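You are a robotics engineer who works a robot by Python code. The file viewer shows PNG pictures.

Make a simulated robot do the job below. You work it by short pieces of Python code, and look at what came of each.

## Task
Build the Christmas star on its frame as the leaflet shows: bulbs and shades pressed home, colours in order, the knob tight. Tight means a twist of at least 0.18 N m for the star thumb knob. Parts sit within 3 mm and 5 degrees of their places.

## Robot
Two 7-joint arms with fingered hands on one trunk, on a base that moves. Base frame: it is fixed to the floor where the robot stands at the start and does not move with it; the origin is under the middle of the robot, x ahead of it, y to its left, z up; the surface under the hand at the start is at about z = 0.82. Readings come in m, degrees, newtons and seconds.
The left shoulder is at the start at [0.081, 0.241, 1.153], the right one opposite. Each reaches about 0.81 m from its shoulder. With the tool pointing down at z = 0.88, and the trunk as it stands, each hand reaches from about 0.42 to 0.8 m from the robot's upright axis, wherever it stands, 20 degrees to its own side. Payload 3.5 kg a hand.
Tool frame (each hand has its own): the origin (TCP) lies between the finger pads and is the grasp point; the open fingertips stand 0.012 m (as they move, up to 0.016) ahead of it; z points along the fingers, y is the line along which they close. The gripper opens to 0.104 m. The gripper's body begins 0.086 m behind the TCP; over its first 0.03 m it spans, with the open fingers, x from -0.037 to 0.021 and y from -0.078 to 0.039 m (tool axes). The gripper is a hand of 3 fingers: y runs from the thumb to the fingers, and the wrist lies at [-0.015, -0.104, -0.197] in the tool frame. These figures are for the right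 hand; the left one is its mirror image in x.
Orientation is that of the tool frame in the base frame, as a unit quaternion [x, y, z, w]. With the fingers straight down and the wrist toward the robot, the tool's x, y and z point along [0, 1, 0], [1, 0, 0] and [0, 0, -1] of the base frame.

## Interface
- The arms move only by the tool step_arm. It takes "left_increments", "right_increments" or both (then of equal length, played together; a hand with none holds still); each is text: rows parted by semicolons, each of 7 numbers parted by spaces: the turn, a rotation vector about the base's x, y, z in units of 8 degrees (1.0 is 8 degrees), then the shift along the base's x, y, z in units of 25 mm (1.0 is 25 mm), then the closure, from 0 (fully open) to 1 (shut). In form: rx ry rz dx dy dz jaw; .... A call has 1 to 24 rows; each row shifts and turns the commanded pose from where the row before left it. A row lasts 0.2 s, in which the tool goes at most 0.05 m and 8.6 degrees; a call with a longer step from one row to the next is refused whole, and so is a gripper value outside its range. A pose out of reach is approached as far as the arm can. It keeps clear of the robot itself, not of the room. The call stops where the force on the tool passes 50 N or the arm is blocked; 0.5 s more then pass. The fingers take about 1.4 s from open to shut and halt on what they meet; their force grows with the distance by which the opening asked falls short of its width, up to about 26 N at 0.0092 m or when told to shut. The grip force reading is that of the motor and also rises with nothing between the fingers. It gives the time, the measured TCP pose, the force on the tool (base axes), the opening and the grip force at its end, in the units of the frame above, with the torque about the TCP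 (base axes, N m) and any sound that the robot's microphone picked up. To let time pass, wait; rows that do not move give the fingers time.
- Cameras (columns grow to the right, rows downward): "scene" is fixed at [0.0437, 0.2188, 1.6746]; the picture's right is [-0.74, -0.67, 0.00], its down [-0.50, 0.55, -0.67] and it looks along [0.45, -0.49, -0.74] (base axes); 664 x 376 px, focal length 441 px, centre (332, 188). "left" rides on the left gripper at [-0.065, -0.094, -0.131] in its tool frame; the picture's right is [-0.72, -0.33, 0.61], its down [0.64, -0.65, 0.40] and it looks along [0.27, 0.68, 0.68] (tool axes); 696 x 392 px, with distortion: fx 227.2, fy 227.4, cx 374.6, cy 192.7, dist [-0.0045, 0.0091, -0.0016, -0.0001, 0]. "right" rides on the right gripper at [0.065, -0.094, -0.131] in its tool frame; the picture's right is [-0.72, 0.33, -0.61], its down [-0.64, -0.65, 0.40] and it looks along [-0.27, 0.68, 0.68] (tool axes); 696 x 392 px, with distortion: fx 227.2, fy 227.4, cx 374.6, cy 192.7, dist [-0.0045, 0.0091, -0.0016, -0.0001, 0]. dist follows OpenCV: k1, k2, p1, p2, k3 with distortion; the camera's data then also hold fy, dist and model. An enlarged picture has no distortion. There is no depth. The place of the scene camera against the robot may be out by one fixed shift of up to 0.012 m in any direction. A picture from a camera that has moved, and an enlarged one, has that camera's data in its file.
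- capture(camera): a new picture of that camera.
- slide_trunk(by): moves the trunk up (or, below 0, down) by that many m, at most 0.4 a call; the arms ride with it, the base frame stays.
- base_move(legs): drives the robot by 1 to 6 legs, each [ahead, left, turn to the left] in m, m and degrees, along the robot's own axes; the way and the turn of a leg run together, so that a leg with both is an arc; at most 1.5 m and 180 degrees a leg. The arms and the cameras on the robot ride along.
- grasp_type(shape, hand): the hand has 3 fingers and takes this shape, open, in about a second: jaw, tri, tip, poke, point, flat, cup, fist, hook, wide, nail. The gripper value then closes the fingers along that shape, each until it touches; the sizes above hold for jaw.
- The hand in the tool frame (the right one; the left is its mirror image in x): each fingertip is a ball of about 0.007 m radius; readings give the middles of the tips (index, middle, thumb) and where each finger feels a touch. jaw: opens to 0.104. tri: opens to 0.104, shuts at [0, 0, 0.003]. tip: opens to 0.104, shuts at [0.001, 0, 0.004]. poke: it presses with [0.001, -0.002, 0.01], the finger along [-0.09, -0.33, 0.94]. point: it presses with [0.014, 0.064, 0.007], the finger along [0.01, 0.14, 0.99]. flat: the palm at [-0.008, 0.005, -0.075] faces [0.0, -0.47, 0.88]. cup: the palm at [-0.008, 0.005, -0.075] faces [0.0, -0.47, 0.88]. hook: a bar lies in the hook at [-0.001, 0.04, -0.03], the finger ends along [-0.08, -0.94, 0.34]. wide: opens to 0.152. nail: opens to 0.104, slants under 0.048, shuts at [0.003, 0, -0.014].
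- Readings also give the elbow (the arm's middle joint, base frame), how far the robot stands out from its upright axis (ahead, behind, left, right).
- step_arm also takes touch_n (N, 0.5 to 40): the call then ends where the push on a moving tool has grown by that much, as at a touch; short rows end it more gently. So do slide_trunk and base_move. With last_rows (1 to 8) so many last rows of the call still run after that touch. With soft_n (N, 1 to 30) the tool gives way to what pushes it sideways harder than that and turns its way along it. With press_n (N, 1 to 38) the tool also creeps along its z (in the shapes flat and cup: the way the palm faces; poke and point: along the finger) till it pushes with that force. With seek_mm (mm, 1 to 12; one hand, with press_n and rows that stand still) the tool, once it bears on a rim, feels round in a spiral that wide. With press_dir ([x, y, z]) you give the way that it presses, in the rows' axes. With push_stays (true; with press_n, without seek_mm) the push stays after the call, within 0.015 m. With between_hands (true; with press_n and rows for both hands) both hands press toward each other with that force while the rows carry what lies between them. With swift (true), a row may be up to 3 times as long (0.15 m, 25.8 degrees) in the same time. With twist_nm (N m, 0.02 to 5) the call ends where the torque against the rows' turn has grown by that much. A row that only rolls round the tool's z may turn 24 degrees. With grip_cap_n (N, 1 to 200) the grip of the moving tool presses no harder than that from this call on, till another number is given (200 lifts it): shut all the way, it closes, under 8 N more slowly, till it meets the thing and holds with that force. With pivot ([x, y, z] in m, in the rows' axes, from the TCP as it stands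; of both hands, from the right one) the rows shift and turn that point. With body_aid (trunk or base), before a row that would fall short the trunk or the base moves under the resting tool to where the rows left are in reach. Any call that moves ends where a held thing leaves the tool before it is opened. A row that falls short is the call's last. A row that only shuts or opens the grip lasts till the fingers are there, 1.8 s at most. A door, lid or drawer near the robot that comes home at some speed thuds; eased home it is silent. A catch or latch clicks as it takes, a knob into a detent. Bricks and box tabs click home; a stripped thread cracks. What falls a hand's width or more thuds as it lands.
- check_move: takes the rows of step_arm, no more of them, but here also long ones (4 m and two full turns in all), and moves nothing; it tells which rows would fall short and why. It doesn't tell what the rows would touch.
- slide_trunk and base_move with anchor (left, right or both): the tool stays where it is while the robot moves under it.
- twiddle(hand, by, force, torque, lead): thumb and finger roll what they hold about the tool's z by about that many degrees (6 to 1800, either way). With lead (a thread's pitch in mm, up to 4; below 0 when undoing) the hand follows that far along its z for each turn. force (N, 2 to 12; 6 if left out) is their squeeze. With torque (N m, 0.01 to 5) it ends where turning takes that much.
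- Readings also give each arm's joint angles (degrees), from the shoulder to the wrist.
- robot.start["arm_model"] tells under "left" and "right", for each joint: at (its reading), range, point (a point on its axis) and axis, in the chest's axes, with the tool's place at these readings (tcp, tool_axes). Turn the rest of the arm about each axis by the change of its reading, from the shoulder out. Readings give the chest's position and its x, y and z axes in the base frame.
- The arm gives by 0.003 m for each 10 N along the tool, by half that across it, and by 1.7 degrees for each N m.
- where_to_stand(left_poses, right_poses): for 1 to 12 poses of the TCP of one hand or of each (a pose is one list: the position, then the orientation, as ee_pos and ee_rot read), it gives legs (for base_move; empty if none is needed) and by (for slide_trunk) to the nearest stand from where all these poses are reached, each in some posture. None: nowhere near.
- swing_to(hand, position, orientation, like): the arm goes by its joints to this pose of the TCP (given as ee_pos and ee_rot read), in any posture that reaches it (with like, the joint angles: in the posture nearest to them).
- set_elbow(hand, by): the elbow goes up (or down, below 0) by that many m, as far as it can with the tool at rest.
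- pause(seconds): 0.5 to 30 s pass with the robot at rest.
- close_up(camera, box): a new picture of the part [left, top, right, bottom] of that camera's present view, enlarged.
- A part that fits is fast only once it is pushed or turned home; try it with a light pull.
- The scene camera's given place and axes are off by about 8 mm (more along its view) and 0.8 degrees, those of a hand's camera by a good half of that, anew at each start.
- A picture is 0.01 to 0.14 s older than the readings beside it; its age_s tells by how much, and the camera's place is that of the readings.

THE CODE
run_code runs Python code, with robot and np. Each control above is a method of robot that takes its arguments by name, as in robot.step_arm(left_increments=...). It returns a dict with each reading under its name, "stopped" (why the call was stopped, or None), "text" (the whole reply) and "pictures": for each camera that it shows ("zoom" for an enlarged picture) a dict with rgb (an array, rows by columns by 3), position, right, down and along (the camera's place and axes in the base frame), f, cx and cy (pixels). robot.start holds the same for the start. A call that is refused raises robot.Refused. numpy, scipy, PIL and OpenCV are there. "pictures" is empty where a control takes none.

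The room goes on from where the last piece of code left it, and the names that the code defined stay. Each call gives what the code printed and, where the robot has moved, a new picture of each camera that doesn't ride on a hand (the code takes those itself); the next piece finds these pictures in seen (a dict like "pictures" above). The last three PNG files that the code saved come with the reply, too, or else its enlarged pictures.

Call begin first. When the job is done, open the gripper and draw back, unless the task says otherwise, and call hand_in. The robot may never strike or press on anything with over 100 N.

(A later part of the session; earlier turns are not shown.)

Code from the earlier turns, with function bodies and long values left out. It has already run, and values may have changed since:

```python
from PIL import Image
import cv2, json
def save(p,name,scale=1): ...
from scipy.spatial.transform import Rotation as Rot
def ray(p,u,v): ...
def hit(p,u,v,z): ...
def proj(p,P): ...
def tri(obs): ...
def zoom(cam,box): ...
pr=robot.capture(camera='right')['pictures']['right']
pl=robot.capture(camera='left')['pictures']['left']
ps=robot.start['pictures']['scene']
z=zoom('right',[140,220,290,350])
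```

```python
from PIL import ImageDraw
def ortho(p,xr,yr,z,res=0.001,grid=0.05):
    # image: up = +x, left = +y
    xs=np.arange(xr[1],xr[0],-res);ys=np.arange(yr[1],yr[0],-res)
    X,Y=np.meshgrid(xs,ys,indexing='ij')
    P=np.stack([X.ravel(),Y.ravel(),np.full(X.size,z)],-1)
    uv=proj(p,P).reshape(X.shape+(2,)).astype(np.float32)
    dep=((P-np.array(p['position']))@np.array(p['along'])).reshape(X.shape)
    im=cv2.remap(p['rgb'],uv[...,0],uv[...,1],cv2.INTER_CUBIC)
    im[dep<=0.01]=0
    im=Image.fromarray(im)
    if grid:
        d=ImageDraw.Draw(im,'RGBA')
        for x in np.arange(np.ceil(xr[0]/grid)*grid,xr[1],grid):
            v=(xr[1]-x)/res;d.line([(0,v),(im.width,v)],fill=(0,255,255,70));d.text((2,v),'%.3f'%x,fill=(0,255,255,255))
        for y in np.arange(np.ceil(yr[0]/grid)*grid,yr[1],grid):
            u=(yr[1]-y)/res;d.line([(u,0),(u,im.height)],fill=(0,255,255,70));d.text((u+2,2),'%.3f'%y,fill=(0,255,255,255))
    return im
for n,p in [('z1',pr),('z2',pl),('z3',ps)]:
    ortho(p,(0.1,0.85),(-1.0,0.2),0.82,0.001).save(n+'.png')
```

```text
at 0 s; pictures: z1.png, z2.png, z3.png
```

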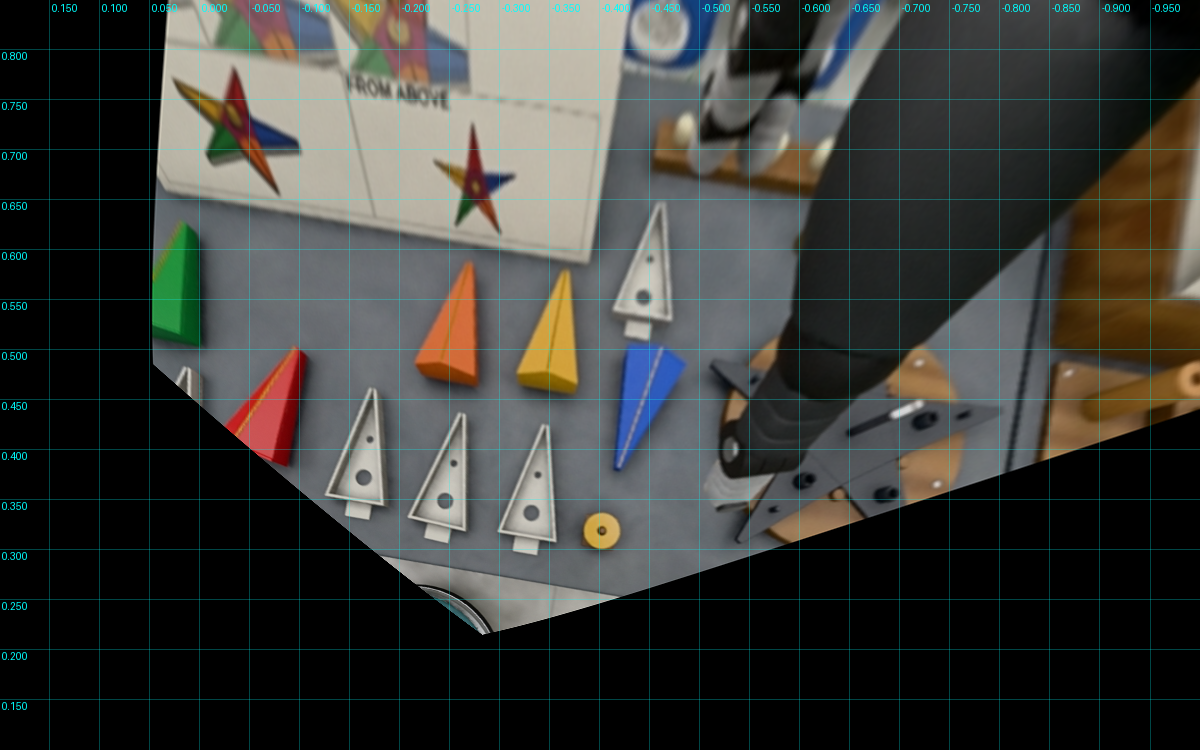

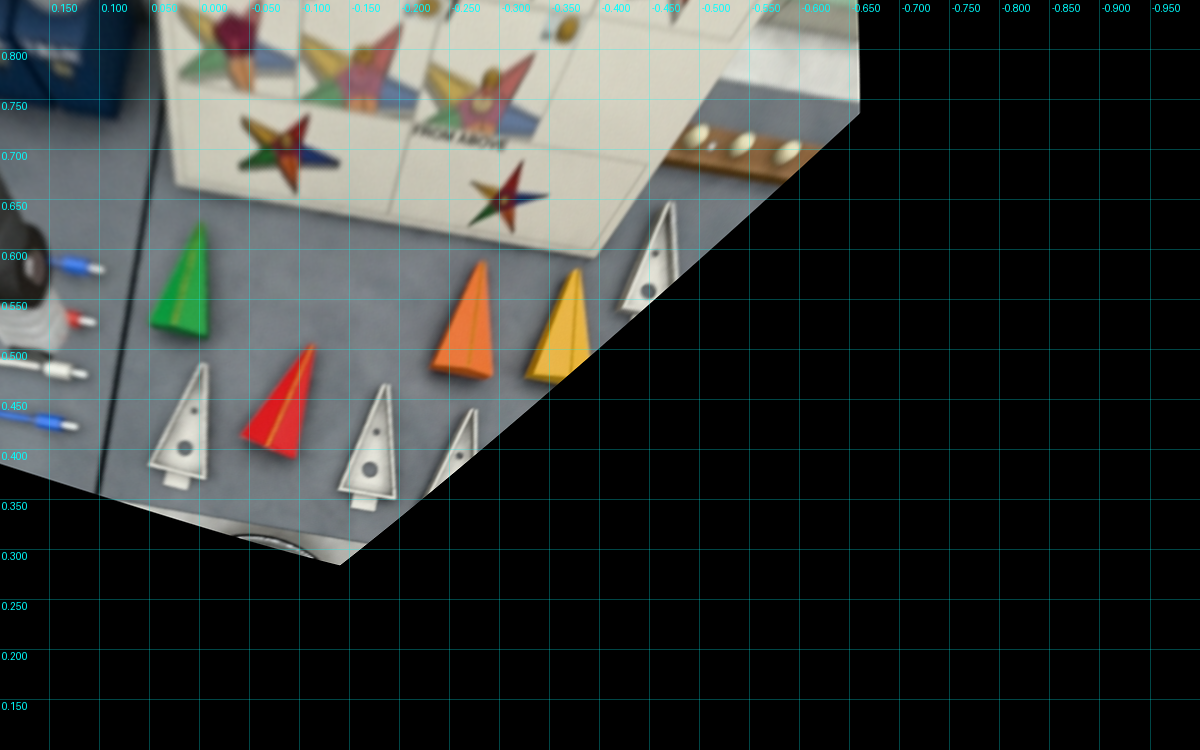

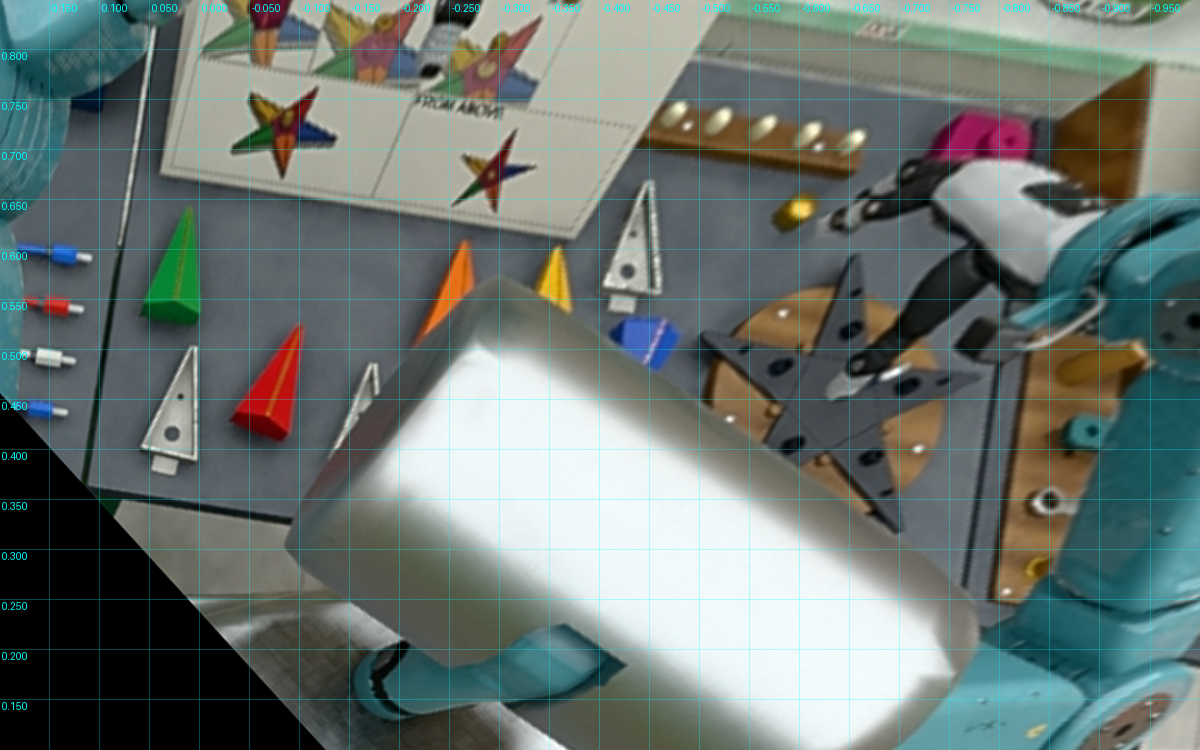

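```python
import time
from scipy.optimize import least_squares
AM=robot.start['arm_model']
S=dict(robot.start)
def upd(r):
    for k,v in r.items():
        if k not in('pictures',): S[k]=v
    return r
def fk_chest(h,q):
    m=AM[h];R=np.eye(3);t=np.zeros(3);pts=[]
    for i in range(7):
        a=np.array(m['axis'][i]);a=a/np.linalg.norm(a);p=np.array(m['point'][i])
        pts.append(R@p+t)
        Ri=Rot.from_rotvec(a*np.radians(q[i]-m['at'][i])).as_matrix()
        t=R@(p-Ri@p)+t;R=R@Ri
    T=np.array(m['tool_axes']).T
    return R@np.array(m['tcp'])+t,R@T,pts
def chest():
    return np.array(S['chest position']),np.array(S['chest axes']).T
for h in['left','right']:
    c,C=chest();p,R,pts=fk_chest(h,S[h+'_joint angles'])
    print(c+C@p,S[h+'_ee_pos']);print((C@R).round(3));print(Rot.from_quat(S[h+'_ee_rot']).as_matrix().round(3))
    print(np.array([c+C@x for x in pts]).round(3))
print(robot.start['text'])
```

```text
[ 0.47246181 -0.02427335  1.23842642] [0.4716, -0.0239, 1.2391]
[[-0.001  1.    -0.002]
 [ 1.     0.001  0.001]
 [ 0.001 -0.002 -1.   ]]
[[-0.003  1.     0.001]
 [ 1.     0.003  0.001]
 [ 0.001  0.001 -1.   ]]
[[ 0.081  0.174  1.152]
 [ 0.081  0.241  1.152]
 [ 0.164  0.244  1.189]
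 [ 0.353  0.227  1.287]
 [ 0.376  0.154  1.341]
 [ 0.368 -0.01   1.436]
 [ 0.401 -0.009  1.392]]
[ 0.3785849  -0.40746952  1.06859626] [0.3786, -0.408, 1.0694]
[[-0.002  1.    -0.   ]
 [ 1.     0.002 -0.001]
 [-0.001 -0.    -1.   ]]
[[-0.003  1.     0.   ]
 [ 1.     0.003 -0.003]
 [-0.003 -0.    -1.   ]]
[[ 0.081 -0.173  1.152]
 [ 0.081 -0.24   1.152]
 [ 0.079 -0.327  1.126]
 [ 0.096 -0.534  1.082]
 [ 0.163 -0.515  1.144]
 [ 0.274 -0.423  1.266]
 [ 0.307 -0.422  1.222]]
t: 0.0
left_ee_pos: [0.4716, -0.0239, 1.2391]
left_ee_rot: [0.706, 0.708, 0.001, 0.0]
left_wrist_force: [0.3, 0.2, -0.3]
left_moment: [-0.01, 0.03, -0.03]
left_finger_gap: 0.1035
left_grasp_force: 0.1
left_shape: jaw
left_fingertips: [[-0.0065, 0.0583, 0.0027], [0.0109, 0.0588, 0.0041], [0.0, -0.0583, 0.0023]]
left_joint angles: [123.6, 2.1, -61.4, 82.3, 71.5, -115.2, 72.7]
left_elbow: [0.3542, 0.2243, 1.2857]
right_ee_pos: [0.3786, -0.408, 1.0694]
right_ee_rot: [0.706, 0.708, -0.001, 0.001]
right_wrist_force: [0.4, -0.5, -0.3]
right_moment: [0.01, -0.01, 0.01]
right_finger_gap: 0.1036
right_grasp_force: 0.1
right_shape: jaw
right_fingertips: [[0.0057, 0.0581, 0.0031], [-0.0113, 0.0586, 0.0041], [-0.0002, -0.0591, 0.0023]]
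right_joint angles: [4.7, 73.0, 44.4, 132.1, 81.3, -99.1, 29.6]
right_elbow: [0.0948, -0.5349, 1.0847]
trunk travel left (down, up): [-0.25, 0.504]
robot x, y, heading: [0.0013, 0.002, 0.1]
stands out: [0.548, 0.24, 0.306, 0.605]
chest position: [0.0617, 0.0004, 1.1557]
chest axes: [[0.9853, 0.0, -0.1709], [0.0, 1.0, 0.0], [0.1709, 0.0, 0.9853]]
at 0 s; pictures: none, as the robot has not moved
```

```python
R0=np.array([[0,1,0],[1,0,0],[0,0,-1.]])
def Rz(a): return Rot.from_euler('z',a,degrees=True).as_matrix()
def Rx(a): return Rot.from_euler('x',a,degrees=True).as_matrix()
def Ry(a): return Rot.from_euler('y',a,degrees=True).as_matrix()
def Rdown(psi): return Rz(psi)@R0
_M={h:(np.array([np.array(a)/np.linalg.norm(a) for a in AM[h]['axis']]),np.array(AM[h]['point']),np.array(AM[h]['at']),np.array(AM[h]['range'])) for h in AM}
def rodr(a,th):
    K=np.array([[0,-a[2],a[1]],[a[2],0,-a[0]],[-a[1],a[0],0]])
    return np.eye(3)+np.sin(th)*K+(1-np.cos(th))*K@K
def fkJ(h,q):
    ax,pt,at,rg=_M[h];R=np.eye(3);t=np.zeros(3);P=[];A=[]
    for i in range(7):
        P.append(R@pt[i]+t);A.append(R@ax[i])
        Ri=rodr(ax[i],np.radians(q[i]-at[i]));t=R@(pt[i]-Ri@pt[i])+t;R=R@Ri
    p=R@np.array(AM[h]['tcp'])+t;Rt=R@np.array(AM[h]['tool_axes']).T
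    P=np.array(P);A=np.array(A)
    return p,Rt,P,np.vstack([np.cross(A,p-P).T,A.T])
def ik(h,p,R,q0,c=None,C=None,margin=3,it=60):
    if c is None: c,C=chest()
    p=C.T@(np.array(p)-c);R=C.T@R;rg=_M[h][3];lo=rg[:,0]+margin;hi=rg[:,1]-margin
    q=np.clip(np.array(q0,float),lo,hi);mid=(lo+hi)/2;hw=(hi-lo)/2
    for k in range(it):
        pp,RR,P,J=fkJ(h,q)
        e=np.r_[p-pp,0.25*Rot.from_matrix(R@RR.T).as_rotvec()];J=J*np.r_[1,1,1,.25,.25,.25][:,None]
        if np.linalg.norm(e)<3e-4 and k>15: break
        g=-((q-mid)/hw)**5*0.15*(k<it-15)
        act=np.ones(7,bool)
        for _ in range(3):
            Ja=J*act;Ji=Ja.T@np.linalg.inv(Ja@Ja.T+1e-4*np.eye(6))
            dq=np.degrees(Ji@e+(np.eye(7)-Ji@Ja)@(g*act))*act
            m=np.abs(dq).max()
            if m>20: dq*=20/m
            bad=((q+dq>hi)&(q>=hi-1e-6))|((q+dq<lo)&(q<=lo+1e-6))
            if not bad.any():break
            act&=~bad
        q=np.clip(q+dq,lo,hi)
    pp,RR,P,J=fkJ(h,q)
    err=np.linalg.norm(np.r_[p-pp,0.25*Rot.from_matrix(R@RR.T).as_rotvec()])
    return q,err,c+P@C.T
t0=time.time()
c0,C0=chest()
for x in [0.35,0.45,0.55,0.65]:
  for y in [0.1,-0.1,-0.25,-0.4]:
    s=''
    res={}
    for sg in [1,-1]:
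        q=np.array(S['right_joint angles'])
        for psi in range(0,sg*181,sg*15):
            q,e,P=ik('right',[x,y,0.83],Rdown(psi),q,it=40)
            res[psi]=e<2e-3
    print(x,y,''.join(('#' if res[p] else '.') if p else ('0' if res[p] else 'o') for p in range(-180,181,15)))
print(time.time()-t0)
```

```text
0.35 0.1 ............o............
0.35 -0.1 ............o...####.....
0.35 -0.25 ........#...o..##########
0.35 -0.4 .....####..#0############
0.45 0.1 ............o............
0.45 -0.1 ............o............
0.45 -0.25 ......######0############
0.45 -0.4 ....########0############
0.55 0.1 ............o............
0.55 -0.1 ............o............
0.55 -0.25 ...........#0#####.......
0.55 -0.4 ..##########0#######.....
0.65 0.1 ............o............
0.65 -0.1 ............o............
0.65 -0.25 ............o............
0.65 -0.4 ...........#0............
8.640807390213013
at 0 s; pictures: none, as the robot has not moved
```

```python
def ik(h,p,R,q0,c=None,C=None,margin=3,w=0.002):
    if c is None: c,C=chest()
    p=C.T@(np.array(p)-c);R=C.T@R;rg=_M[h][3];lo=rg[:,0]+margin;hi=rg[:,1]-margin
    q0=np.clip(np.array(q0,float),lo+1e-3,hi-1e-3);mid=(lo+hi)/2;hw=(hi-lo)/2
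    cache={}
    def f(q):
        pp,RR,P,J=fkJ(h,q);cache['J']=J
        return np.r_[pp-p,0.25*Rot.from_matrix(RR@R.T).as_rotvec(),w*((q-mid)/hw)**3]
    def jac(q):
        J=fkJ(h,q)[3]*np.r_[1,1,1,.25,.25,.25][:,None]*np.pi/180
        return np.vstack([J,np.diag(w*3*((q-mid)/hw)**2/hw)])
    s=least_squares(f,q0,jac,bounds=(lo,hi),max_nfev=40,xtol=1e-4,ftol=1e-4)
    pp,RR,P,J=fkJ(h,s.x)
    return s.x,np.linalg.norm(s.fun[:6]),c+P@C.T
for pos in [(0.45,-0.1,0.83),(0.6,-0.2,0.83),(0.7,-0.25,0.88),(0.5,0,0.83)]:
    q,e,P=ik('right',pos,Rdown(0),S['right_joint angles']);print(pos,q.round(0),round(e,4),P[3].round(2))
t0=time.time()
for x in [0.35,0.45,0.55,0.65]:
  for y in [0.1,-0.1,-0.25,-0.4]:
    res={}
    for sg in [1,-1]:
        q=np.array(S['right_joint angles'])
        for psi in range(0,sg*181,sg*15):
            q,e,P=ik('right',[x,y,0.83],Rdown(psi),q)
            res[psi]=e<2e-3
    print(x,y,''.join(('#' if res[p] else '.') if p else ('0' if res[p] else 'o') for p in range(-180,181,15)))
print(time.time()-t0)
```

```text
(0.45, -0.1, 0.83) [ 78.  36. -94. 125.  29. -88.  93.] 0.0 [ 0.32 -0.39  1.05]
(0.6, -0.2, 0.83) [ 65.  39. -64.  95.  35. -71.  53.] 0.0 [ 0.29 -0.41  1.02]
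(0.7, -0.25, 0.88) [ 73.  28. -52.  65.  42. -67.  28.] 0.0 [ 0.34 -0.36  1.04]
(0.5, 0, 0.83) [ 83.  15. -96. 103.  35. -85.  93.] 0.0 [ 0.37 -0.29  1.06]
0.35 0.1 ..........##0############
0.35 -0.1 .........###o..##########
0.35 -0.25 ........#...o..##########
0.35 -0.4 .....####..#0############
0.45 0.1 .........###0##########..
0.45 -0.1 .......#####0############
0.45 -0.25 ......######0############
0.45 -0.4 ....########0############
0.55 0.1 ..........##0#######.....
0.55 -0.1 ....########0#########...
0.55 -0.25 .###########0##########..
0.55 -0.4 ..##########0#######.....
0.65 0.1 ............o###.........
0.65 -0.1 ........####0#####.......
0.65 -0.25 ......######0#####.......
0.65 -0.4 ......######0###.........
7.1543707847595215
at 0 s; pictures: none, as the robot has not moved
```

```python
JAW={'left':0.0,'right':0.0}
def pose(h): return np.array(S[h+'_ee_pos']),Rot.from_quat(S[h+'_ee_rot']).as_matrix()
def yaw_of(R): return np.degrees(np.arctan2(R[1,1],R[0,1]))
def rows_txt(rows): return '; '.join(' '.join('%.5f'%x for x in r) for r in rows)
def mkrows(dp,rv,jaw,step=0.03,rstep=7.0,n=None):
    dp=np.array(dp,float);rv=np.array(rv,float) # rv in degrees
    if n is None: n=int(max(1,np.ceil(np.linalg.norm(dp)/step),np.ceil(np.linalg.norm(rv)/rstep)))
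    return [list(rv/8/n)+list(dp/0.025/n)+[jaw] for _ in range(n)]
def run(h,rows,**kw):
    r=None
    for i in range(0,len(rows),24):
        r=upd(robot.step_arm(**{h+'_increments':rows_txt(rows[i:i+24])},**kw))
        JAW[h]=rows[min(i+23,len(rows)-1)][6]
        if r['stopped']: print('STOP',r['stopped']);break
    return r
def rel(h,dp=(0,0,0),rv=(0,0,0),jaw=None,step=0.03,rstep=7.0,n=None,**kw):
    return run(h,mkrows(dp,rv,JAW[h] if jaw is None else jaw,step,rstep,n),**kw)
def goto(h,p=None,R=None,jaw=None,step=0.03,rstep=7.0,fix=0,**kw):
    for k in range(fix+1):
        p0,R0_=pose(h)
        if p is None:p=p0
        if R is None:R=R0_
        rv=np.degrees(Rot.from_matrix(R@R0_.T).as_rotvec())
        if k>0 and np.linalg.norm(np.array(p)-p0)<0.0004 and np.linalg.norm(rv)<0.25: break
        r=rel(h,np.array(p)-p0,rv,jaw,step,rstep,**kw)
        if r['stopped']:break
    return r
def st(h):
    p,R=pose(h)
    print(h,'t',S['t'],'p',p,'yaw %.2f tilt %.2f'%(yaw_of(R),np.degrees(np.arccos(np.clip(-R[2,2],-1,1)))),'F',S[h+'_wrist_force'],'M',S[h+'_moment'],'gap',S[h+'_finger_gap'],'grip',S[h+'_grasp_force'])
def cap(c):
    r=robot.capture(camera=c);p=r['pictures'][c];return p
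r=goto('right',[0.45,-0.35,1.02],Rdown(0))
print(r['text']);print(r.keys());print(r['pictures'].keys())
p=cap('right');save(p,'z1.png',2)
pp,RR=pose('right')
print(RR.T@(p['position']-pp),[RR.T@p[k] for k in('right','down','along')])
```

```text
t: 1.3
left_ee_pos: [0.4717, -0.0239, 1.2391]
left_ee_rot: [0.706, 0.708, 0.001, -0.001]
left_wrist_force: [-0.3, 0.6, 0.0]
left_moment: [0.02, 0.0, -0.02]
left_finger_gap: 0.1035
left_grasp_force: 0.1
left_shape: jaw
left_fingertips: [[-0.0065, 0.0583, 0.0027], [0.0109, 0.0588, 0.0041], [0.0, -0.0583, 0.0023]]
left_joint angles: [123.6, 2.1, -61.4, 82.3, 71.5, -115.2, 72.7]
left_elbow: [0.3542, 0.2243, 1.2857]
right_ee_pos: [0.4492, -0.3501, 1.018]
right_ee_rot: [0.707, 0.707, -0.002, 0.0]
right_wrist_force: [0.6, -0.4, 0.0]
right_moment: [0.02, 0.01, -0.01]
right_finger_gap: 0.1038
right_grasp_force: 0.1
right_shape: jaw
right_fingertips: [[0.0057, 0.0581, 0.0031], [-0.0113, 0.0586, 0.0041], [-0.0002, -0.0591, 0.0023]]
right_joint angles: [-4.0, 100.6, 22.5, 129.8, 76.1, -64.0, 49.5]
right_elbow: [0.122, -0.5343, 1.2121]
right joints allow a turn about the tool's z of: [140.0, -200.0]
trunk travel left (down, up): [-0.25, 0.504]
robot x, y, heading: [0.0013, 0.002, 0.1]
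stands out: [0.548, 0.24, 0.306, 0.606]
chest position: [0.0618, 0.0003, 1.1557]
chest axes: [[0.9853, 0.0, -0.1709], [0.0, 1.0, 0.0001], [0.1709, -0.0001, 0.9853]]
dict_keys(['stopped', 'text', 't', 'left_ee_pos', 'left_ee_rot', 'left_wrist_force', 'left_moment', 'left_finger_gap', 'left_grasp_force', 'left_shape', 'left_fingertips', 'left_joint angles', 'left_elbow', 'right_ee_pos', 'right_ee_rot', 'right_wrist_force', 'right_moment', 'right_finger_gap', 'right_grasp_force', 'right_shape', 'right_fingertips', 'right_joint angles', 'right_elbow', "right joints allow a turn about the tool's z of", 'trunk travel left (down, up)', 'robot x, y, heading', 'stands out', 'chest position', 'chest axes', 'pictures'])
dict_keys([])
[ 0.06422444 -0.09347556 -0.13271832] [array([-0.71843903,  0.32666097, -0.61419664]), array([-0.64166356, -0.65226356,  0.40356355]), array([-0.26878001,  0.68401999,  0.67813078])]
at 1 s; pictures: scene, z1.png
```

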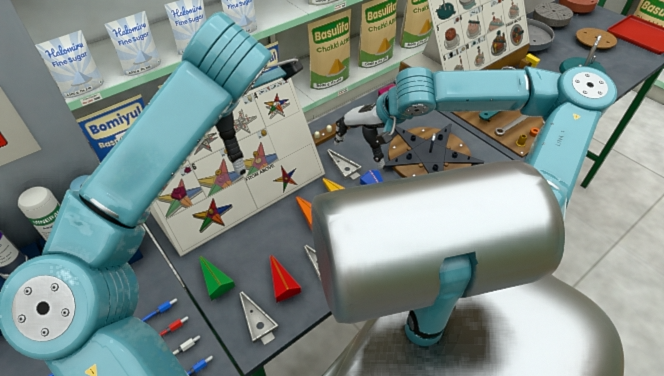

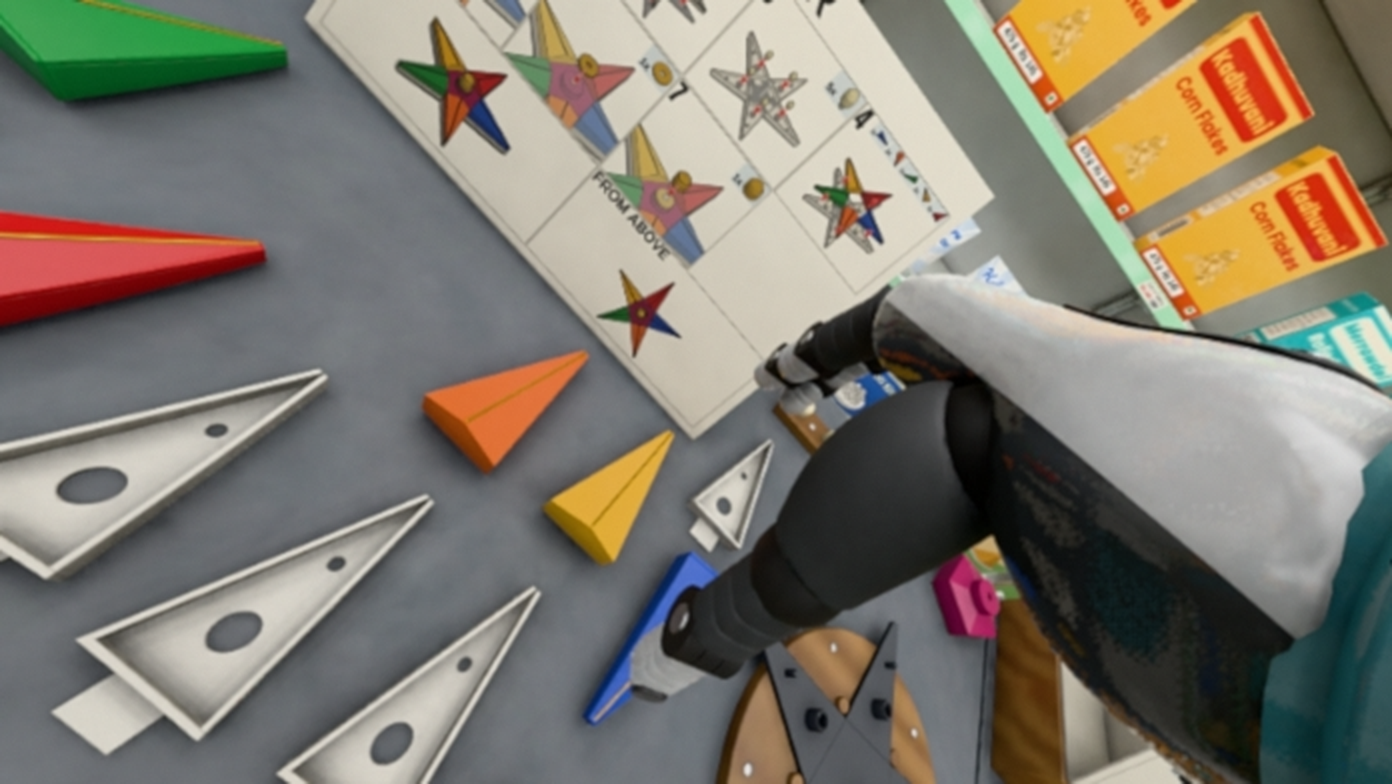

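```python
r=robot.capture(camera='right');print(r.keys());print(r['text'])
for i in range(3):
    r=upd(robot.pause(seconds=0.5));p=cap('right');print(r['right_ee_pos'],r['right_ee_rot'],p['position'],p['along'],r['right_joint angles'])
for i in range(3):
    r=rel('right');p=cap('right');print(r['right_ee_pos'],r['right_ee_rot'],p['position'],p['along'],r['right_joint angles'])
for i in range(6):
    r=rel('right',(0,0,0.01*(-1)**i));p=cap('right');c,C=chest();pp,RR=pose('right')
    print(r['right_ee_pos'],r['right_ee_rot'],p['position'],p['along'],(c+C@fk_chest('right',r['right_joint angles'])[0]).round(4),(RR.T@(p['position']-pp)).round(4))
```

```text
dict_keys(['stopped', 'text', 'taken', 'pictures'])
taken
[0.4492, -0.35, 1.0184] [0.707, 0.707, 0.0, 0.0] [ 0.3547 -0.2862  1.1506] [ 0.6839 -0.2681 -0.6786] [-3.8, 100.3, 22.5, 129.9, 76.0, -64.0, 49.4]
[0.4492, -0.3499, 1.0185] [0.707, 0.707, 0.0, 0.0] [ 0.3547 -0.2862  1.1507] [ 0.6839 -0.268  -0.6786] [-3.8, 100.3, 22.5, 129.9, 76.0, -64.0, 49.4]
[0.4492, -0.3499, 1.0184] [0.707, 0.707, 0.0, 0.0] [ 0.3547 -0.2862  1.1506] [ 0.6838 -0.2681 -0.6787] [-3.8, 100.3, 22.5, 129.9, 76.0, -64.0, 49.4]
[0.4492, -0.3499, 1.0184] [0.707, 0.707, -0.001, 0.0] [ 0.3547 -0.2862  1.1506] [ 0.6838 -0.2681 -0.6787] [-3.8, 100.3, 22.5, 129.9, 76.0, -64.0, 49.4]
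[0.4492, -0.3499, 1.0184] [0.707, 0.707, -0.001, 0.0] [ 0.3547 -0.2862  1.1506] [ 0.6838 -0.2681 -0.6787] [-3.8, 100.3, 22.5, 129.9, 76.0, -64.0, 49.4]
[0.4492, -0.3499, 1.0184] [0.707, 0.707, -0.001, 0.0] [ 0.3547 -0.2862  1.1506] [ 0.6838 -0.2682 -0.6787] [-3.8, 100.3, 22.5, 129.9, 76.0, -64.0, 49.4]
[0.4488, -0.3515, 1.0293] [0.707, 0.707, -0.001, 0.0] [ 0.3545 -0.2862  1.1589] [ 0.6846 -0.2692 -0.6774] [ 0.4482 -0.3505  1.0283] [ 0.0651 -0.0945 -0.1296]
[0.4497, -0.3504, 1.0186] [0.707, 0.707, 0.0, 0.0] [ 0.3555 -0.2859  1.1495] [ 0.6836 -0.2687 -0.6786] [ 0.4488 -0.3501  1.0178] [ 0.0645 -0.0942 -0.1309]
[0.4484, -0.3505, 1.0286] [0.707, 0.707, -0.001, 0.0] [ 0.3555 -0.2853  1.1612] [ 0.6832 -0.2693 -0.6788] [ 0.4494 -0.3492  1.0287] [ 0.065  -0.0931 -0.1326]
[0.4494, -0.3507, 1.0183] [0.707, 0.707, -0.001, 0.0] [ 0.3549 -0.2845  1.1508] [ 0.6831 -0.2697 -0.6786] [ 0.4489 -0.3494  1.0178] [ 0.066  -0.0947 -0.1325]
[0.4489, -0.3503, 1.0293] [0.707, 0.707, 0.0, 0.0] [ 0.3545 -0.2846  1.1607] [ 0.6841 -0.2674 -0.6786] [ 0.449  -0.3492  1.0291] [ 0.0657 -0.0944 -0.1314]
[0.4494, -0.3503, 1.0185] [0.707, 0.707, -0.001, 0.0] [ 0.3557 -0.2855  1.1515] [ 0.683  -0.2704 -0.6785] [ 0.45   -0.3505  1.019 ] [ 0.0646 -0.0939 -0.133 ]
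at 7 s; pictures: scene
```

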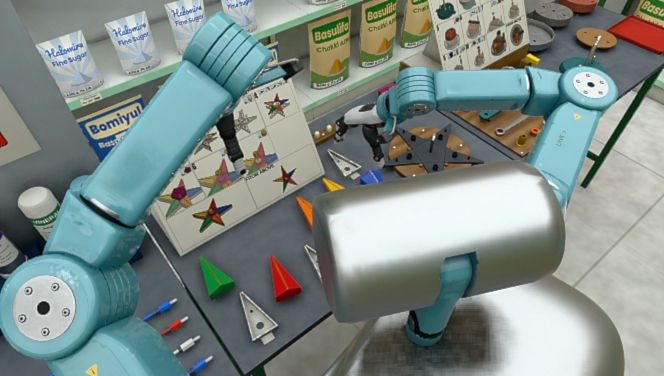

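```python
r=goto('left',[0.42,0.25,1.15],Rdown(0));st('left')
def snap(h):
    upd(robot.pause(seconds=0.5))
    p=dict(cap(h));p['tcp']=pose(h);p['q']=list(S[h+'_joint angles']);p['chest']=chest();p['hand']=h
    return p
CAL={'right':[],'left':[]}
plist=[((0.45,-0.33,1.02),0,0,0),((0.45,-0.30,0.98),20,0,0),((0.45,-0.27,0.98),40,0,0),((0.45,-0.24,0.98),60,0,0),((0.46,-0.22,0.98),80,0,0),
((0.46,-0.22,0.98),60,0,-15),((0.47,-0.25,0.98),40,0,-25),((0.47,-0.28,0.98),20,0,-30),((0.47,-0.30,0.98),20,15,-15),((0.47,-0.30,0.98),20,20,0),((0.45,-0.30,0.98),0,15,10),
((0.45,-0.30,0.98),-20,0,0),((0.45,-0.33,0.98),-40,0,0),((0.45,-0.33,0.98),-25,-15,-10),((0.45,-0.33,0.98),0,-25,-10),((0.45,-0.33,0.98),20,-25,0),((0.45,-0.33,1.0),10,-10,0)]
for pos,psi,ax,ay in plist:
    R=Rx(ax)@Ry(ay)@Rdown(psi)
    r=goto('right',pos,R);p=snap('right');CAL['right'].append(p);print(pos,psi,ax,ay,p['tcp'][0],round(np.degrees(Rot.from_matrix(R@p['tcp'][1].T).magnitude()),2),S['right_elbow'])
    if r['stopped']:break
ims=[p['rgb'] for p in CAL['right']]
while len(ims)%4: ims.append(np.zeros_like(ims[0]))
Image.fromarray(np.vstack([np.hstack(ims[i:i+4]) for i in range(0,len(ims),4)])).resize((1400,int(1400/2784*392*len(ims)/4))).save('z1.png')
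```

```text
left t 9.6 p [0.4183 0.2481 1.1487] yaw -0.00 tilt 0.11 F [0.7, -1.0, 0.6] M [0.02, -0.01, 0.0] gap 0.1035 grip 0.1
(0.45, -0.33, 1.02) 0 0 0 [ 0.4511 -0.3304  1.0217] 0.0 [0.1354, -0.5283, 1.2323]
(0.45, -0.3, 0.98) 20 0 0 [ 0.4502 -0.3001  0.9797] 0.39 [0.148, -0.5271, 1.2253]
(0.45, -0.27, 0.98) 40 0 0 [ 0.4483 -0.2694  0.9799] 0.35 [0.1645, -0.5195, 1.2394]
(0.45, -0.24, 0.98) 60 0 0 [ 0.4521 -0.2399  0.9803] 0.16 [0.1971, -0.5059, 1.2424]
(0.46, -0.22, 0.98) 80 0 0 [ 0.4585 -0.2193  0.98  ] 0.12 [0.2335, -0.4867, 1.239]
(0.46, -0.22, 0.98) 60 0 -15 [ 0.4603 -0.2207  0.9798] 0.25 [0.1844, -0.5097, 1.2501]
(0.47, -0.25, 0.98) 40 0 -25 [ 0.47   -0.2504  0.9811] 0.38 [0.1413, -0.5335, 1.1828]
(0.47, -0.28, 0.98) 20 0 -30 [ 0.471  -0.2828  0.9794] 0.41 [0.1111, -0.5426, 1.1467]
(0.47, -0.3, 0.98) 20 15 -15 [ 0.4685 -0.2964  0.9787] 0.18 [0.0922, -0.5437, 1.1364]
(0.47, -0.3, 0.98) 20 20 0 [ 0.4695 -0.3011  0.9804] 0.27 [0.1279, -0.54, 1.1714]
(0.45, -0.3, 0.98) 0 15 10 [ 0.4504 -0.2991  0.9792] 0.34 [0.1538, -0.5309, 1.2013]
(0.45, -0.3, 0.98) -20 0 0 [ 0.4506 -0.2997  0.9805] 0.38 [0.1972, -0.5063, 1.2438]
(0.45, -0.33, 0.98) -40 0 0 [ 0.4496 -0.3323  0.982 ] 0.13 [0.2095, -0.4987, 1.2535]
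(0.45, -0.33, 0.98) -25 -15 -10 [ 0.4507 -0.3287  0.9796] 0.34 [0.2178, -0.4862, 1.2587]
(0.45, -0.33, 0.98) 0 -25 -10 [ 0.4506 -0.3302  0.9791] 0.38 [0.1989, -0.494, 1.2623]
(0.45, -0.33, 0.98) 20 -25 0 [ 0.4507 -0.3286  0.9811] 0.28 [0.1903, -0.4935, 1.2834]
(0.45, -0.33, 1.0) 10 -10 0 [ 0.4487 -0.3303  0.9966] 0.39 [0.1526, -0.5216, 1.2444]
at 36 s; pictures: scene, z1.png
```

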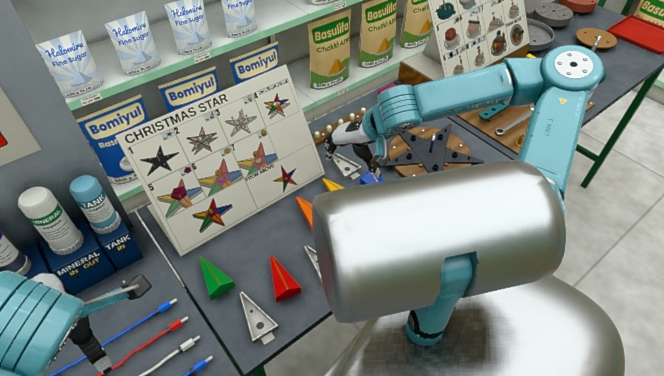

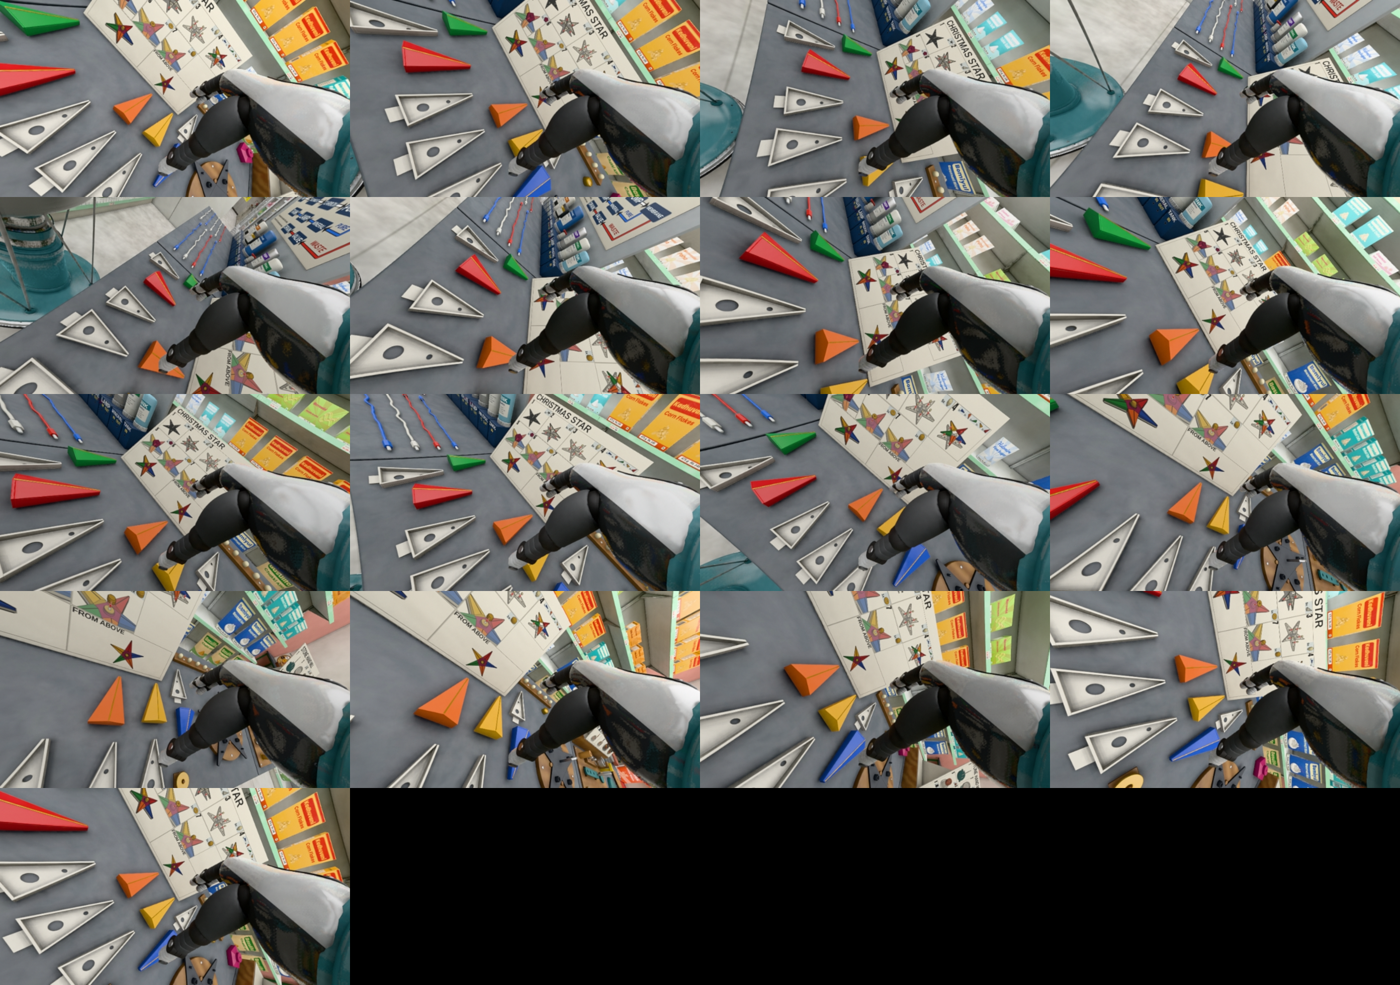

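```python
from scipy.sparse import lil_matrix
def camR(p):
    M=np.array([p['right'],p['down'],p['along']]).T
    U,_,Vt=np.linalg.svd(M);return U@Vt
def nominal(views):
    ts=[];Rs=[]
    for p in views:
        pp,RR=p['tcp'];ts.append(RR.T@(p['position']-pp));Rs.append(RR.T@camR(p))
    Rm=Rot.from_matrix(Rs).mean()
    print('nominal t',np.mean(ts,0).round(4),'sd',np.std(ts,0).round(4),'rot sd',np.degrees((Rm.inv()*Rot.from_matrix(Rs)).as_rotvec()).std(0).round(3))
    return np.mean(ts,0),Rm.as_matrix()
NOM={}
NOM['right']=nominal(CAL['right'])
def handmask(h):
    m=np.full((392,696),255,np.uint8)
    poly=np.array([[305,355],[305,315],[370,260],[395,215],[370,200],[370,175],[440,130],[520,140],[696,180],[696,392],[560,392],[480,290],[400,335],[340,360]])
    if h=='left': poly=np.array([[749-x,y] for x,y in poly]+[[0,392],[0,140]])[[0,1,2,3,4,5,6,7,15,14,10,11,12,13]]
    cv2.fillPoly(m,[poly.astype(np.int32)],0);return m
def undist(p,uv):
    K=np.array([[p['f'],0,p['cx']],[0,p.get('fy',p['f']),p['cy']],[0,0,1]])
    d=np.array(p['dist']) if p.get('dist') is not None else np.zeros(5)
    return cv2.undistortPoints(np.array(uv,float).reshape(-1,1,2),K,d).reshape(-1,2)
def feats(p,mask):
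    g=cv2.cvtColor(p['rgb'],cv2.COLOR_RGB2GRAY)
    try: sift=cv2.SIFT_create(4000,contrastThreshold=0.015,enable_precise_upscale=True)
    except: sift=cv2.SIFT_create(4000,contrastThreshold=0.015)
    k,d=sift.detectAndCompute(g,mask)
    keep=[i for i,x in enumerate(k) if x.size<9]
    uv=np.array([k[i].pt for i in keep]);d=d[keep];d=np.sqrt(d/d.sum(1,keepdims=True))
    return uv,d
def tracks(views,masks,tol=0.02):
    F=[feats(p,m) for p,m in zip(views,masks)];N=[undist(p,f[0]) for p,f in zip(views,F)]
    par={}
    def find(a):
        while par.setdefault(a,a)!=a: a=par[a]
        return a
    bf=cv2.BFMatcher()
    for i in range(len(views)):
        for j in range(i+1,len(views)):
            ms=bf.knnMatch(F[i][1],F[j][1],k=2)
            ms=[m for m,n in ms if m.distance<0.75*n.distance]
            if len(ms)<8: continue
            a=np.c_[N[i][[m.queryIdx for m in ms]],np.ones(len(ms))]@camR(views[i]).T
            b=np.c_[N[j][[m.trainIdx for m in ms]],np.ones(len(ms))]@camR(views[j]).T
            a/=np.linalg.norm(a,axis=1)[:,None];b/=np.linalg.norm(b,axis=1)[:,None]
            t=views[j]['position']-views[i]['position'];n=np.cross(t,a);n/=np.linalg.norm(n,axis=1)[:,None]
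            ok=np.abs((n*b).sum(1))<tol
            for m,o in zip(ms,ok):
                if o: par[find((i,m.queryIdx))]=find((j,m.trainIdx))
    G={}
    for a in list(par): G.setdefault(find(a),[]).append(a)
    out=[]
    for g in G.values():
        if len(g)<3 or len({a[0] for a in g})<len(g): continue
        X,res=tri([(views[i],*F[i][0][k]) for i,k in g])
        dist=np.array([np.linalg.norm(X-views[i]['position']) for i,k in g])
        front=all((X-views[i]['position'])@views[i]['along']>0.05 for i,k in g)
        if front and (np.array(res)/dist).max()<0.025 and dist.max()<2: out.append((X,[(i,N[i][k]) for i,k in g]))
    return out
TR=tracks(CAL['right'],[handmask('right')]*len(CAL['right']));print(len(TR),sum(len(t[1]) for t in TR))
def BA(views,TR,iters=12,sig=0.3/227):
    hs=sorted({p['hand'] for p in views});nv=len(views)
    X=np.array([t[0] for t in TR]);oi=np.array([i for t in TR for i,_ in t[1]]);oj=np.array([j for j,t in enumerate(TR) for _ in t[1]]);ob=np.array([n for t in TR for _,n in t[1]])
    hi=np.array([hs.index(p['hand']) for p in views])
    # fused nominal camera poses
    P0=[];Q0=[]
    for p in views:
        pp,RR=p['tcp'];t,Rm=NOM[p['hand']]
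        Rf=Rot.from_matrix([RR@Rm,camR(p)]).mean().as_matrix()
        P0.append(0.7*(pp+Rf@Rm.T@t)+0.3*p['position']);Q0.append(Rf)
    P0=np.array(P0);Q0=np.array(Q0)
    nc=6*nv+9*len(hs);x=np.zeros(nc)
    def resid(x,X):
        d=x[:6*nv].reshape(nv,6);m=x[6*nv:].reshape(-1,9)[hi]
        Q=Q0@Rot.from_rotvec(d[:,3:]).as_matrix();P=P0+d[:,:3]+np.einsum('nij,nj->ni',Q,m[:,:3]);Q=Q@Rot.from_rotvec(m[:,3:6]).as_matrix()
        c=np.einsum('nji,nj->ni',Q[oi],X[oj]-P[oi])
        return (c[:,:2]/c[:,2:]*(1+m[oi,6:7])+m[oi,7:9]-ob)/sig
    pw=np.r_[np.tile([1/.0004]*3+[1/np.radians(.07)]*3,nv),np.tile([1/.005]*3+[1/np.radians(.6)]*3+[1/0.003,1/0.004,1/0.004],len(hs))]
    for it in range(iters):
        r=resid(x,X);e=np.linalg.norm(r,axis=1);k=max(1.5,20*0.5**it);w=1/(1+(e/k)**2)
        Jc=np.zeros((len(oi),2,nc))
        for a in range(6):
            dx=np.zeros(nc);dx[a:6*nv:6]=1e-6;Jc[np.arange(len(oi)),:,6*oi+a]=(resid(x+dx,X)-r)/1e-6
        for a in range(6*nv,nc):
            dx=np.zeros(nc);dx[a]=1e-6;Jc[:,:,a]=(resid(x+dx,X)-r)/1e-6
        Jx=np.stack([(resid(x,X+1e-6*np.eye(3)[a])-r)/1e-6 for a in range(3)],-1)
        sw=np.sqrt(w)[:,None];r=r*sw;Jc*=sw[...,None];Jx*=sw[...,None]
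        U=Jc.reshape(-1,nc).T@Jc.reshape(-1,nc)+np.diag(pw**2);gc=Jc.reshape(-1,nc).T@r.ravel()+pw**2*x
        V=np.zeros((len(X),3,3));np.add.at(V,oj,np.einsum('nki,nkj->nij',Jx,Jx));V+=np.eye(3)*100
        gx=np.zeros((len(X),3));np.add.at(gx,oj,np.einsum('nki,nk->ni',Jx,r))
        W=np.zeros((len(X),nc,3));np.add.at(W,oj,np.einsum('nki,nkj->nij',Jc,Jx))
        Vi=np.linalg.inv(V);WV=W@Vi
        Sm=U-np.einsum('nik,njk->ij',WV,W,optimize=True);dx=-np.linalg.solve(Sm,gc-np.einsum('nik,nk->i',WV,gx))
        X=X-np.einsum('nij,nj->ni',Vi,gx+np.einsum('nik,i->nk',W,dx));x=x+dx
    sd=np.sqrt(np.diag(np.linalg.inv(Sm)))
    print('median px',np.median(e)*sig*227,'pose dev',x[:6*nv].reshape(nv,6).std(0)*np.r_[1e3,1e3,1e3,57.3,57.3,57.3])
    out={}
    for a,h in enumerate(hs):
        m=x[6*nv+9*a:6*nv+9*a+9];sc=np.r_[1e3,1e3,1e3,57.3,57.3,57.3,227,227,227]
        print(h,(m*sc).round(2),'+-',(sd[6*nv+9*a:6*nv+9*a+9]*sc).round(2));out[h]=m
    return out,X,x
mo,Xs,xx=BA(CAL['right'],TR)
```

```text
nominal t [ 0.0645 -0.0936 -0.1311] sd [0.0007 0.0008 0.0009] rot sd [0.079 0.07  0.07 ]
847 3733
median px 0.1734950640176892 pose dev [0.39068931 0.47628744 0.36806744 0.03742395 0.03259975 0.02666927]
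right [ 0.21 -2.74  7.97 -0.02 -0.1  -0.11 -0.1  -0.46 -0.4 ] +- [0.33 0.3  0.53 0.05 0.05 0.05 0.15 0.11 0.11]
at 36 s; pictures: none, as the robot has not moved
```

```python
goto('right',[0.42,-0.45,1.05],Rdown(0))
plist=[((0.45,0.12,1.02),0,0,0),((0.45,0.10,0.98),-20,0,0),((0.45,0.08,0.98),-40,0,0),((0.45,0.06,0.98),-60,0,0),((0.46,0.06,0.98),-80,0,0),
((0.46,0.06,0.98),-60,0,-15),((0.47,0.06,0.98),-40,0,-25),((0.47,0.06,0.98),-20,0,-30),((0.47,0.06,0.98),-20,-15,-15),((0.47,0.06,0.98),-20,-20,0),((0.47,0.06,0.98),0,-15,5),
((0.47,0.06,0.98),15,0,0),((0.47,0.08,0.98),0,15,-10),((0.47,0.10,0.98),-25,20,-10),((0.47,0.10,0.98),-50,20,0),((0.45,0.1,1.0),-40,0,0)]
for pos,psi,ax,ay in plist:
    R=Rx(ax)@Ry(ay)@Rdown(psi)
    r=goto('left',pos,R);p=snap('left');CAL['left'].append(p);print(pos,psi,ax,ay,p['tcp'][0],round(np.degrees(Rot.from_matrix(R@p['tcp'][1].T).magnitude()),2),S['left_elbow'])
    if r['stopped']:break
NOM['left']=nominal(CAL['left'])
mk=handmask('left');im=CAL['left'][3]['rgb'].copy();im[mk==0]//=2;Image.fromarray(im).save('z1.png')
```

```text
(0.45, 0.12, 1.02) 0 0 0 [0.4487 0.1196 1.0205] 0.2 [0.3262, 0.4129, 1.2085]
(0.45, 0.1, 0.98) -20 0 0 [0.4509 0.1004 0.9802] 0.33 [0.3188, 0.4297, 1.1836]
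(0.45, 0.08, 0.98) -40 0 0 [0.4521 0.0814 0.9793] 0.27 [0.316, 0.4323, 1.1762]
(0.45, 0.06, 0.98) -60 0 0 [0.4488 0.0602 0.9805] 0.26 [0.3216, 0.4227, 1.1737]
(0.46, 0.06, 0.98) -80 0 0 [0.4604 0.0603 0.981 ] 0.16 [0.3295, 0.4114, 1.163]
(0.46, 0.06, 0.98) -60 0 -15 [0.4608 0.0598 0.9806] 0.25 [0.314, 0.4321, 1.1615]
(0.47, 0.06, 0.98) -40 0 -25 [0.4698 0.0604 0.9784] 0.18 [0.3264, 0.4215, 1.129]
(0.47, 0.06, 0.98) -20 0 -30 [0.4689 0.0595 0.9819] 0.59 [0.3375, 0.386, 1.0942]
(0.47, 0.06, 0.98) -20 -15 -15 [0.4704 0.0607 0.979 ] 0.4 [0.3131, 0.4277, 1.103]
(0.47, 0.06, 0.98) -20 -20 0 [0.4701 0.0605 0.9804] 0.42 [0.3029, 0.4428, 1.1133]
(0.47, 0.06, 0.98) 0 -15 5 [0.4694 0.059  0.9802] 0.2 [0.3363, 0.3985, 1.1287]
(0.47, 0.06, 0.98) 15 0 0 [0.4699 0.0603 0.9793] 0.33 [0.3709, 0.3264, 1.1658]
(0.47, 0.08, 0.98) 0 15 -10 [0.4717 0.0804 0.9799] 0.44 [0.3682, 0.3187, 1.2038]
(0.47, 0.1, 0.98) -25 20 -10 [0.4695 0.1013 0.982 ] 0.39 [0.3466, 0.3715, 1.2195]
(0.47, 0.1, 0.98) -50 20 0 [0.4701 0.0984 0.9791] 0.21 [0.34, 0.3858, 1.2157]
(0.45, 0.1, 1.0) -40 0 0 [0.4492 0.0987 0.9978] 0.26 [0.2992, 0.4467, 1.1934]
nominal t [-0.0652 -0.0939 -0.1316] sd [0.0006 0.001  0.0006] rot sd [0.05  0.105 0.065]
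at 65 s; pictures: scene, z1.png
```

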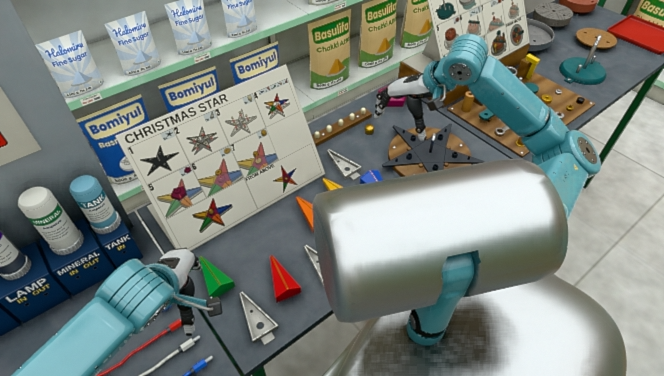

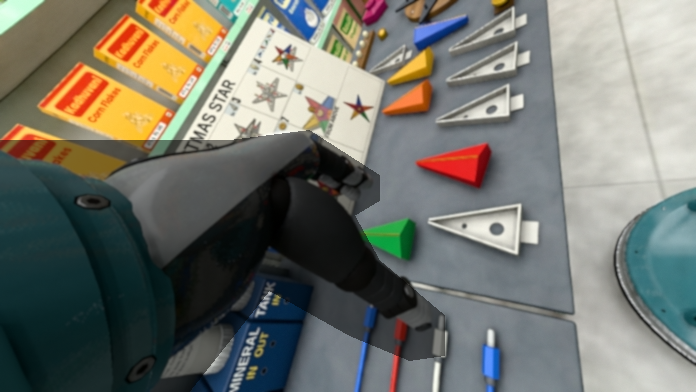

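```python
TRl=tracks(CAL['left'],[handmask('left')]*len(CAL['left']));print(len(TRl))
mo_l,_,_=BA(CAL['left'],TRl)
V=CAL['right']+CAL['left']
TRa=tracks(V,[handmask(p['hand']) for p in V],tol=0.03);print(len(TRa),sum(len({V[i]['hand'] for i,_ in t[1]})>1 for t in TRa))
mo_a,Xa,xa=BA(V,TRa)
d=xa[:6*len(V)].reshape(-1,6)
print((d[:17].mean(0)*1000).round(2),(d[17:].mean(0)*1000).round(2))
print((d[:,:3]*1000).round(1))
```

```text
737
median px 0.18111025699771593 pose dev [0.33653576 0.27602054 0.36744453 0.02855985 0.04359615 0.04775608]
left [-2.72  1.67 -1.35 -0.2   0.32 -0.09 -0.16 -0.43 -0.45] +- [0.35 0.32 0.78 0.06 0.05 0.06 0.17 0.14 0.14]
1068 420
median px 0.20053444053641495 pose dev [0.37736185 0.38078714 0.3654577  0.03709104 0.04038712 0.03880755]
left [-2.21  1.91 -0.87 -0.2   0.31 -0.09 -0.04 -0.35 -0.56] +- [0.3  0.28 0.38 0.04 0.04 0.04 0.15 0.11 0.11]
right [ 0.61 -3.4   7.02 -0.01 -0.07 -0.12  0.05 -0.43 -0.59] +- [0.28 0.24 0.34 0.04 0.04 0.03 0.14 0.1  0.11]
[-0.   -0.    0.03 -0.   -0.   -0.  ] [ 0.    0.   -0.03 -0.    0.   -0.  ]
[[-0.5  0.   0. ]
 [-0.1  0.1  0.2]
 [ 0.4 -0.  -0.6]
 [-0.4  0.   0.1]
 [-0.5  0.2 -0.3]
 [ 0.1  0.   0.3]
 [ 0.9 -0.1  0.4]
 [ 0.2  0.8 -0.2]
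 [-0.4 -1.1  0. ]
 [ 0.   0.2 -0.1]
 [ 0.  -0.3  0.3]
 [-0.1  0.1  0.1]
 [ 0.2  0.9 -0.3]
 [ 0.1 -0.6  0. ]
 [ 0.5 -0.4  0.2]
 [-0.6 -0.  -0.5]
 [ 0.2  0.2  0.8]
 [ 0.3 -0.2 -0.3]
 [-0.1  0.2  0.1]
 [-0.2  0.3  0.2]
 [ 1.2 -0.   0.1]
 [-0.1  0.2 -0. ]
 [-0.3  0.1 -0.2]
 [-0.4  0.5  0.7]
 [-0.  -0.1 -0.1]
 [ 0.  -0.4  0.1]
 [-0.2  0.1 -0.6]
 [ 0.  -0.  -0.3]
 [-0.   0.1 -0.2]
 [ 0.3 -0.2  0.6]
 [ 0.  -0.6 -0.3]
 [-0.3 -0.3 -0.7]
 [-0.2  0.3  0.5]]
at 65 s; pictures: none, as the robot has not moved
```

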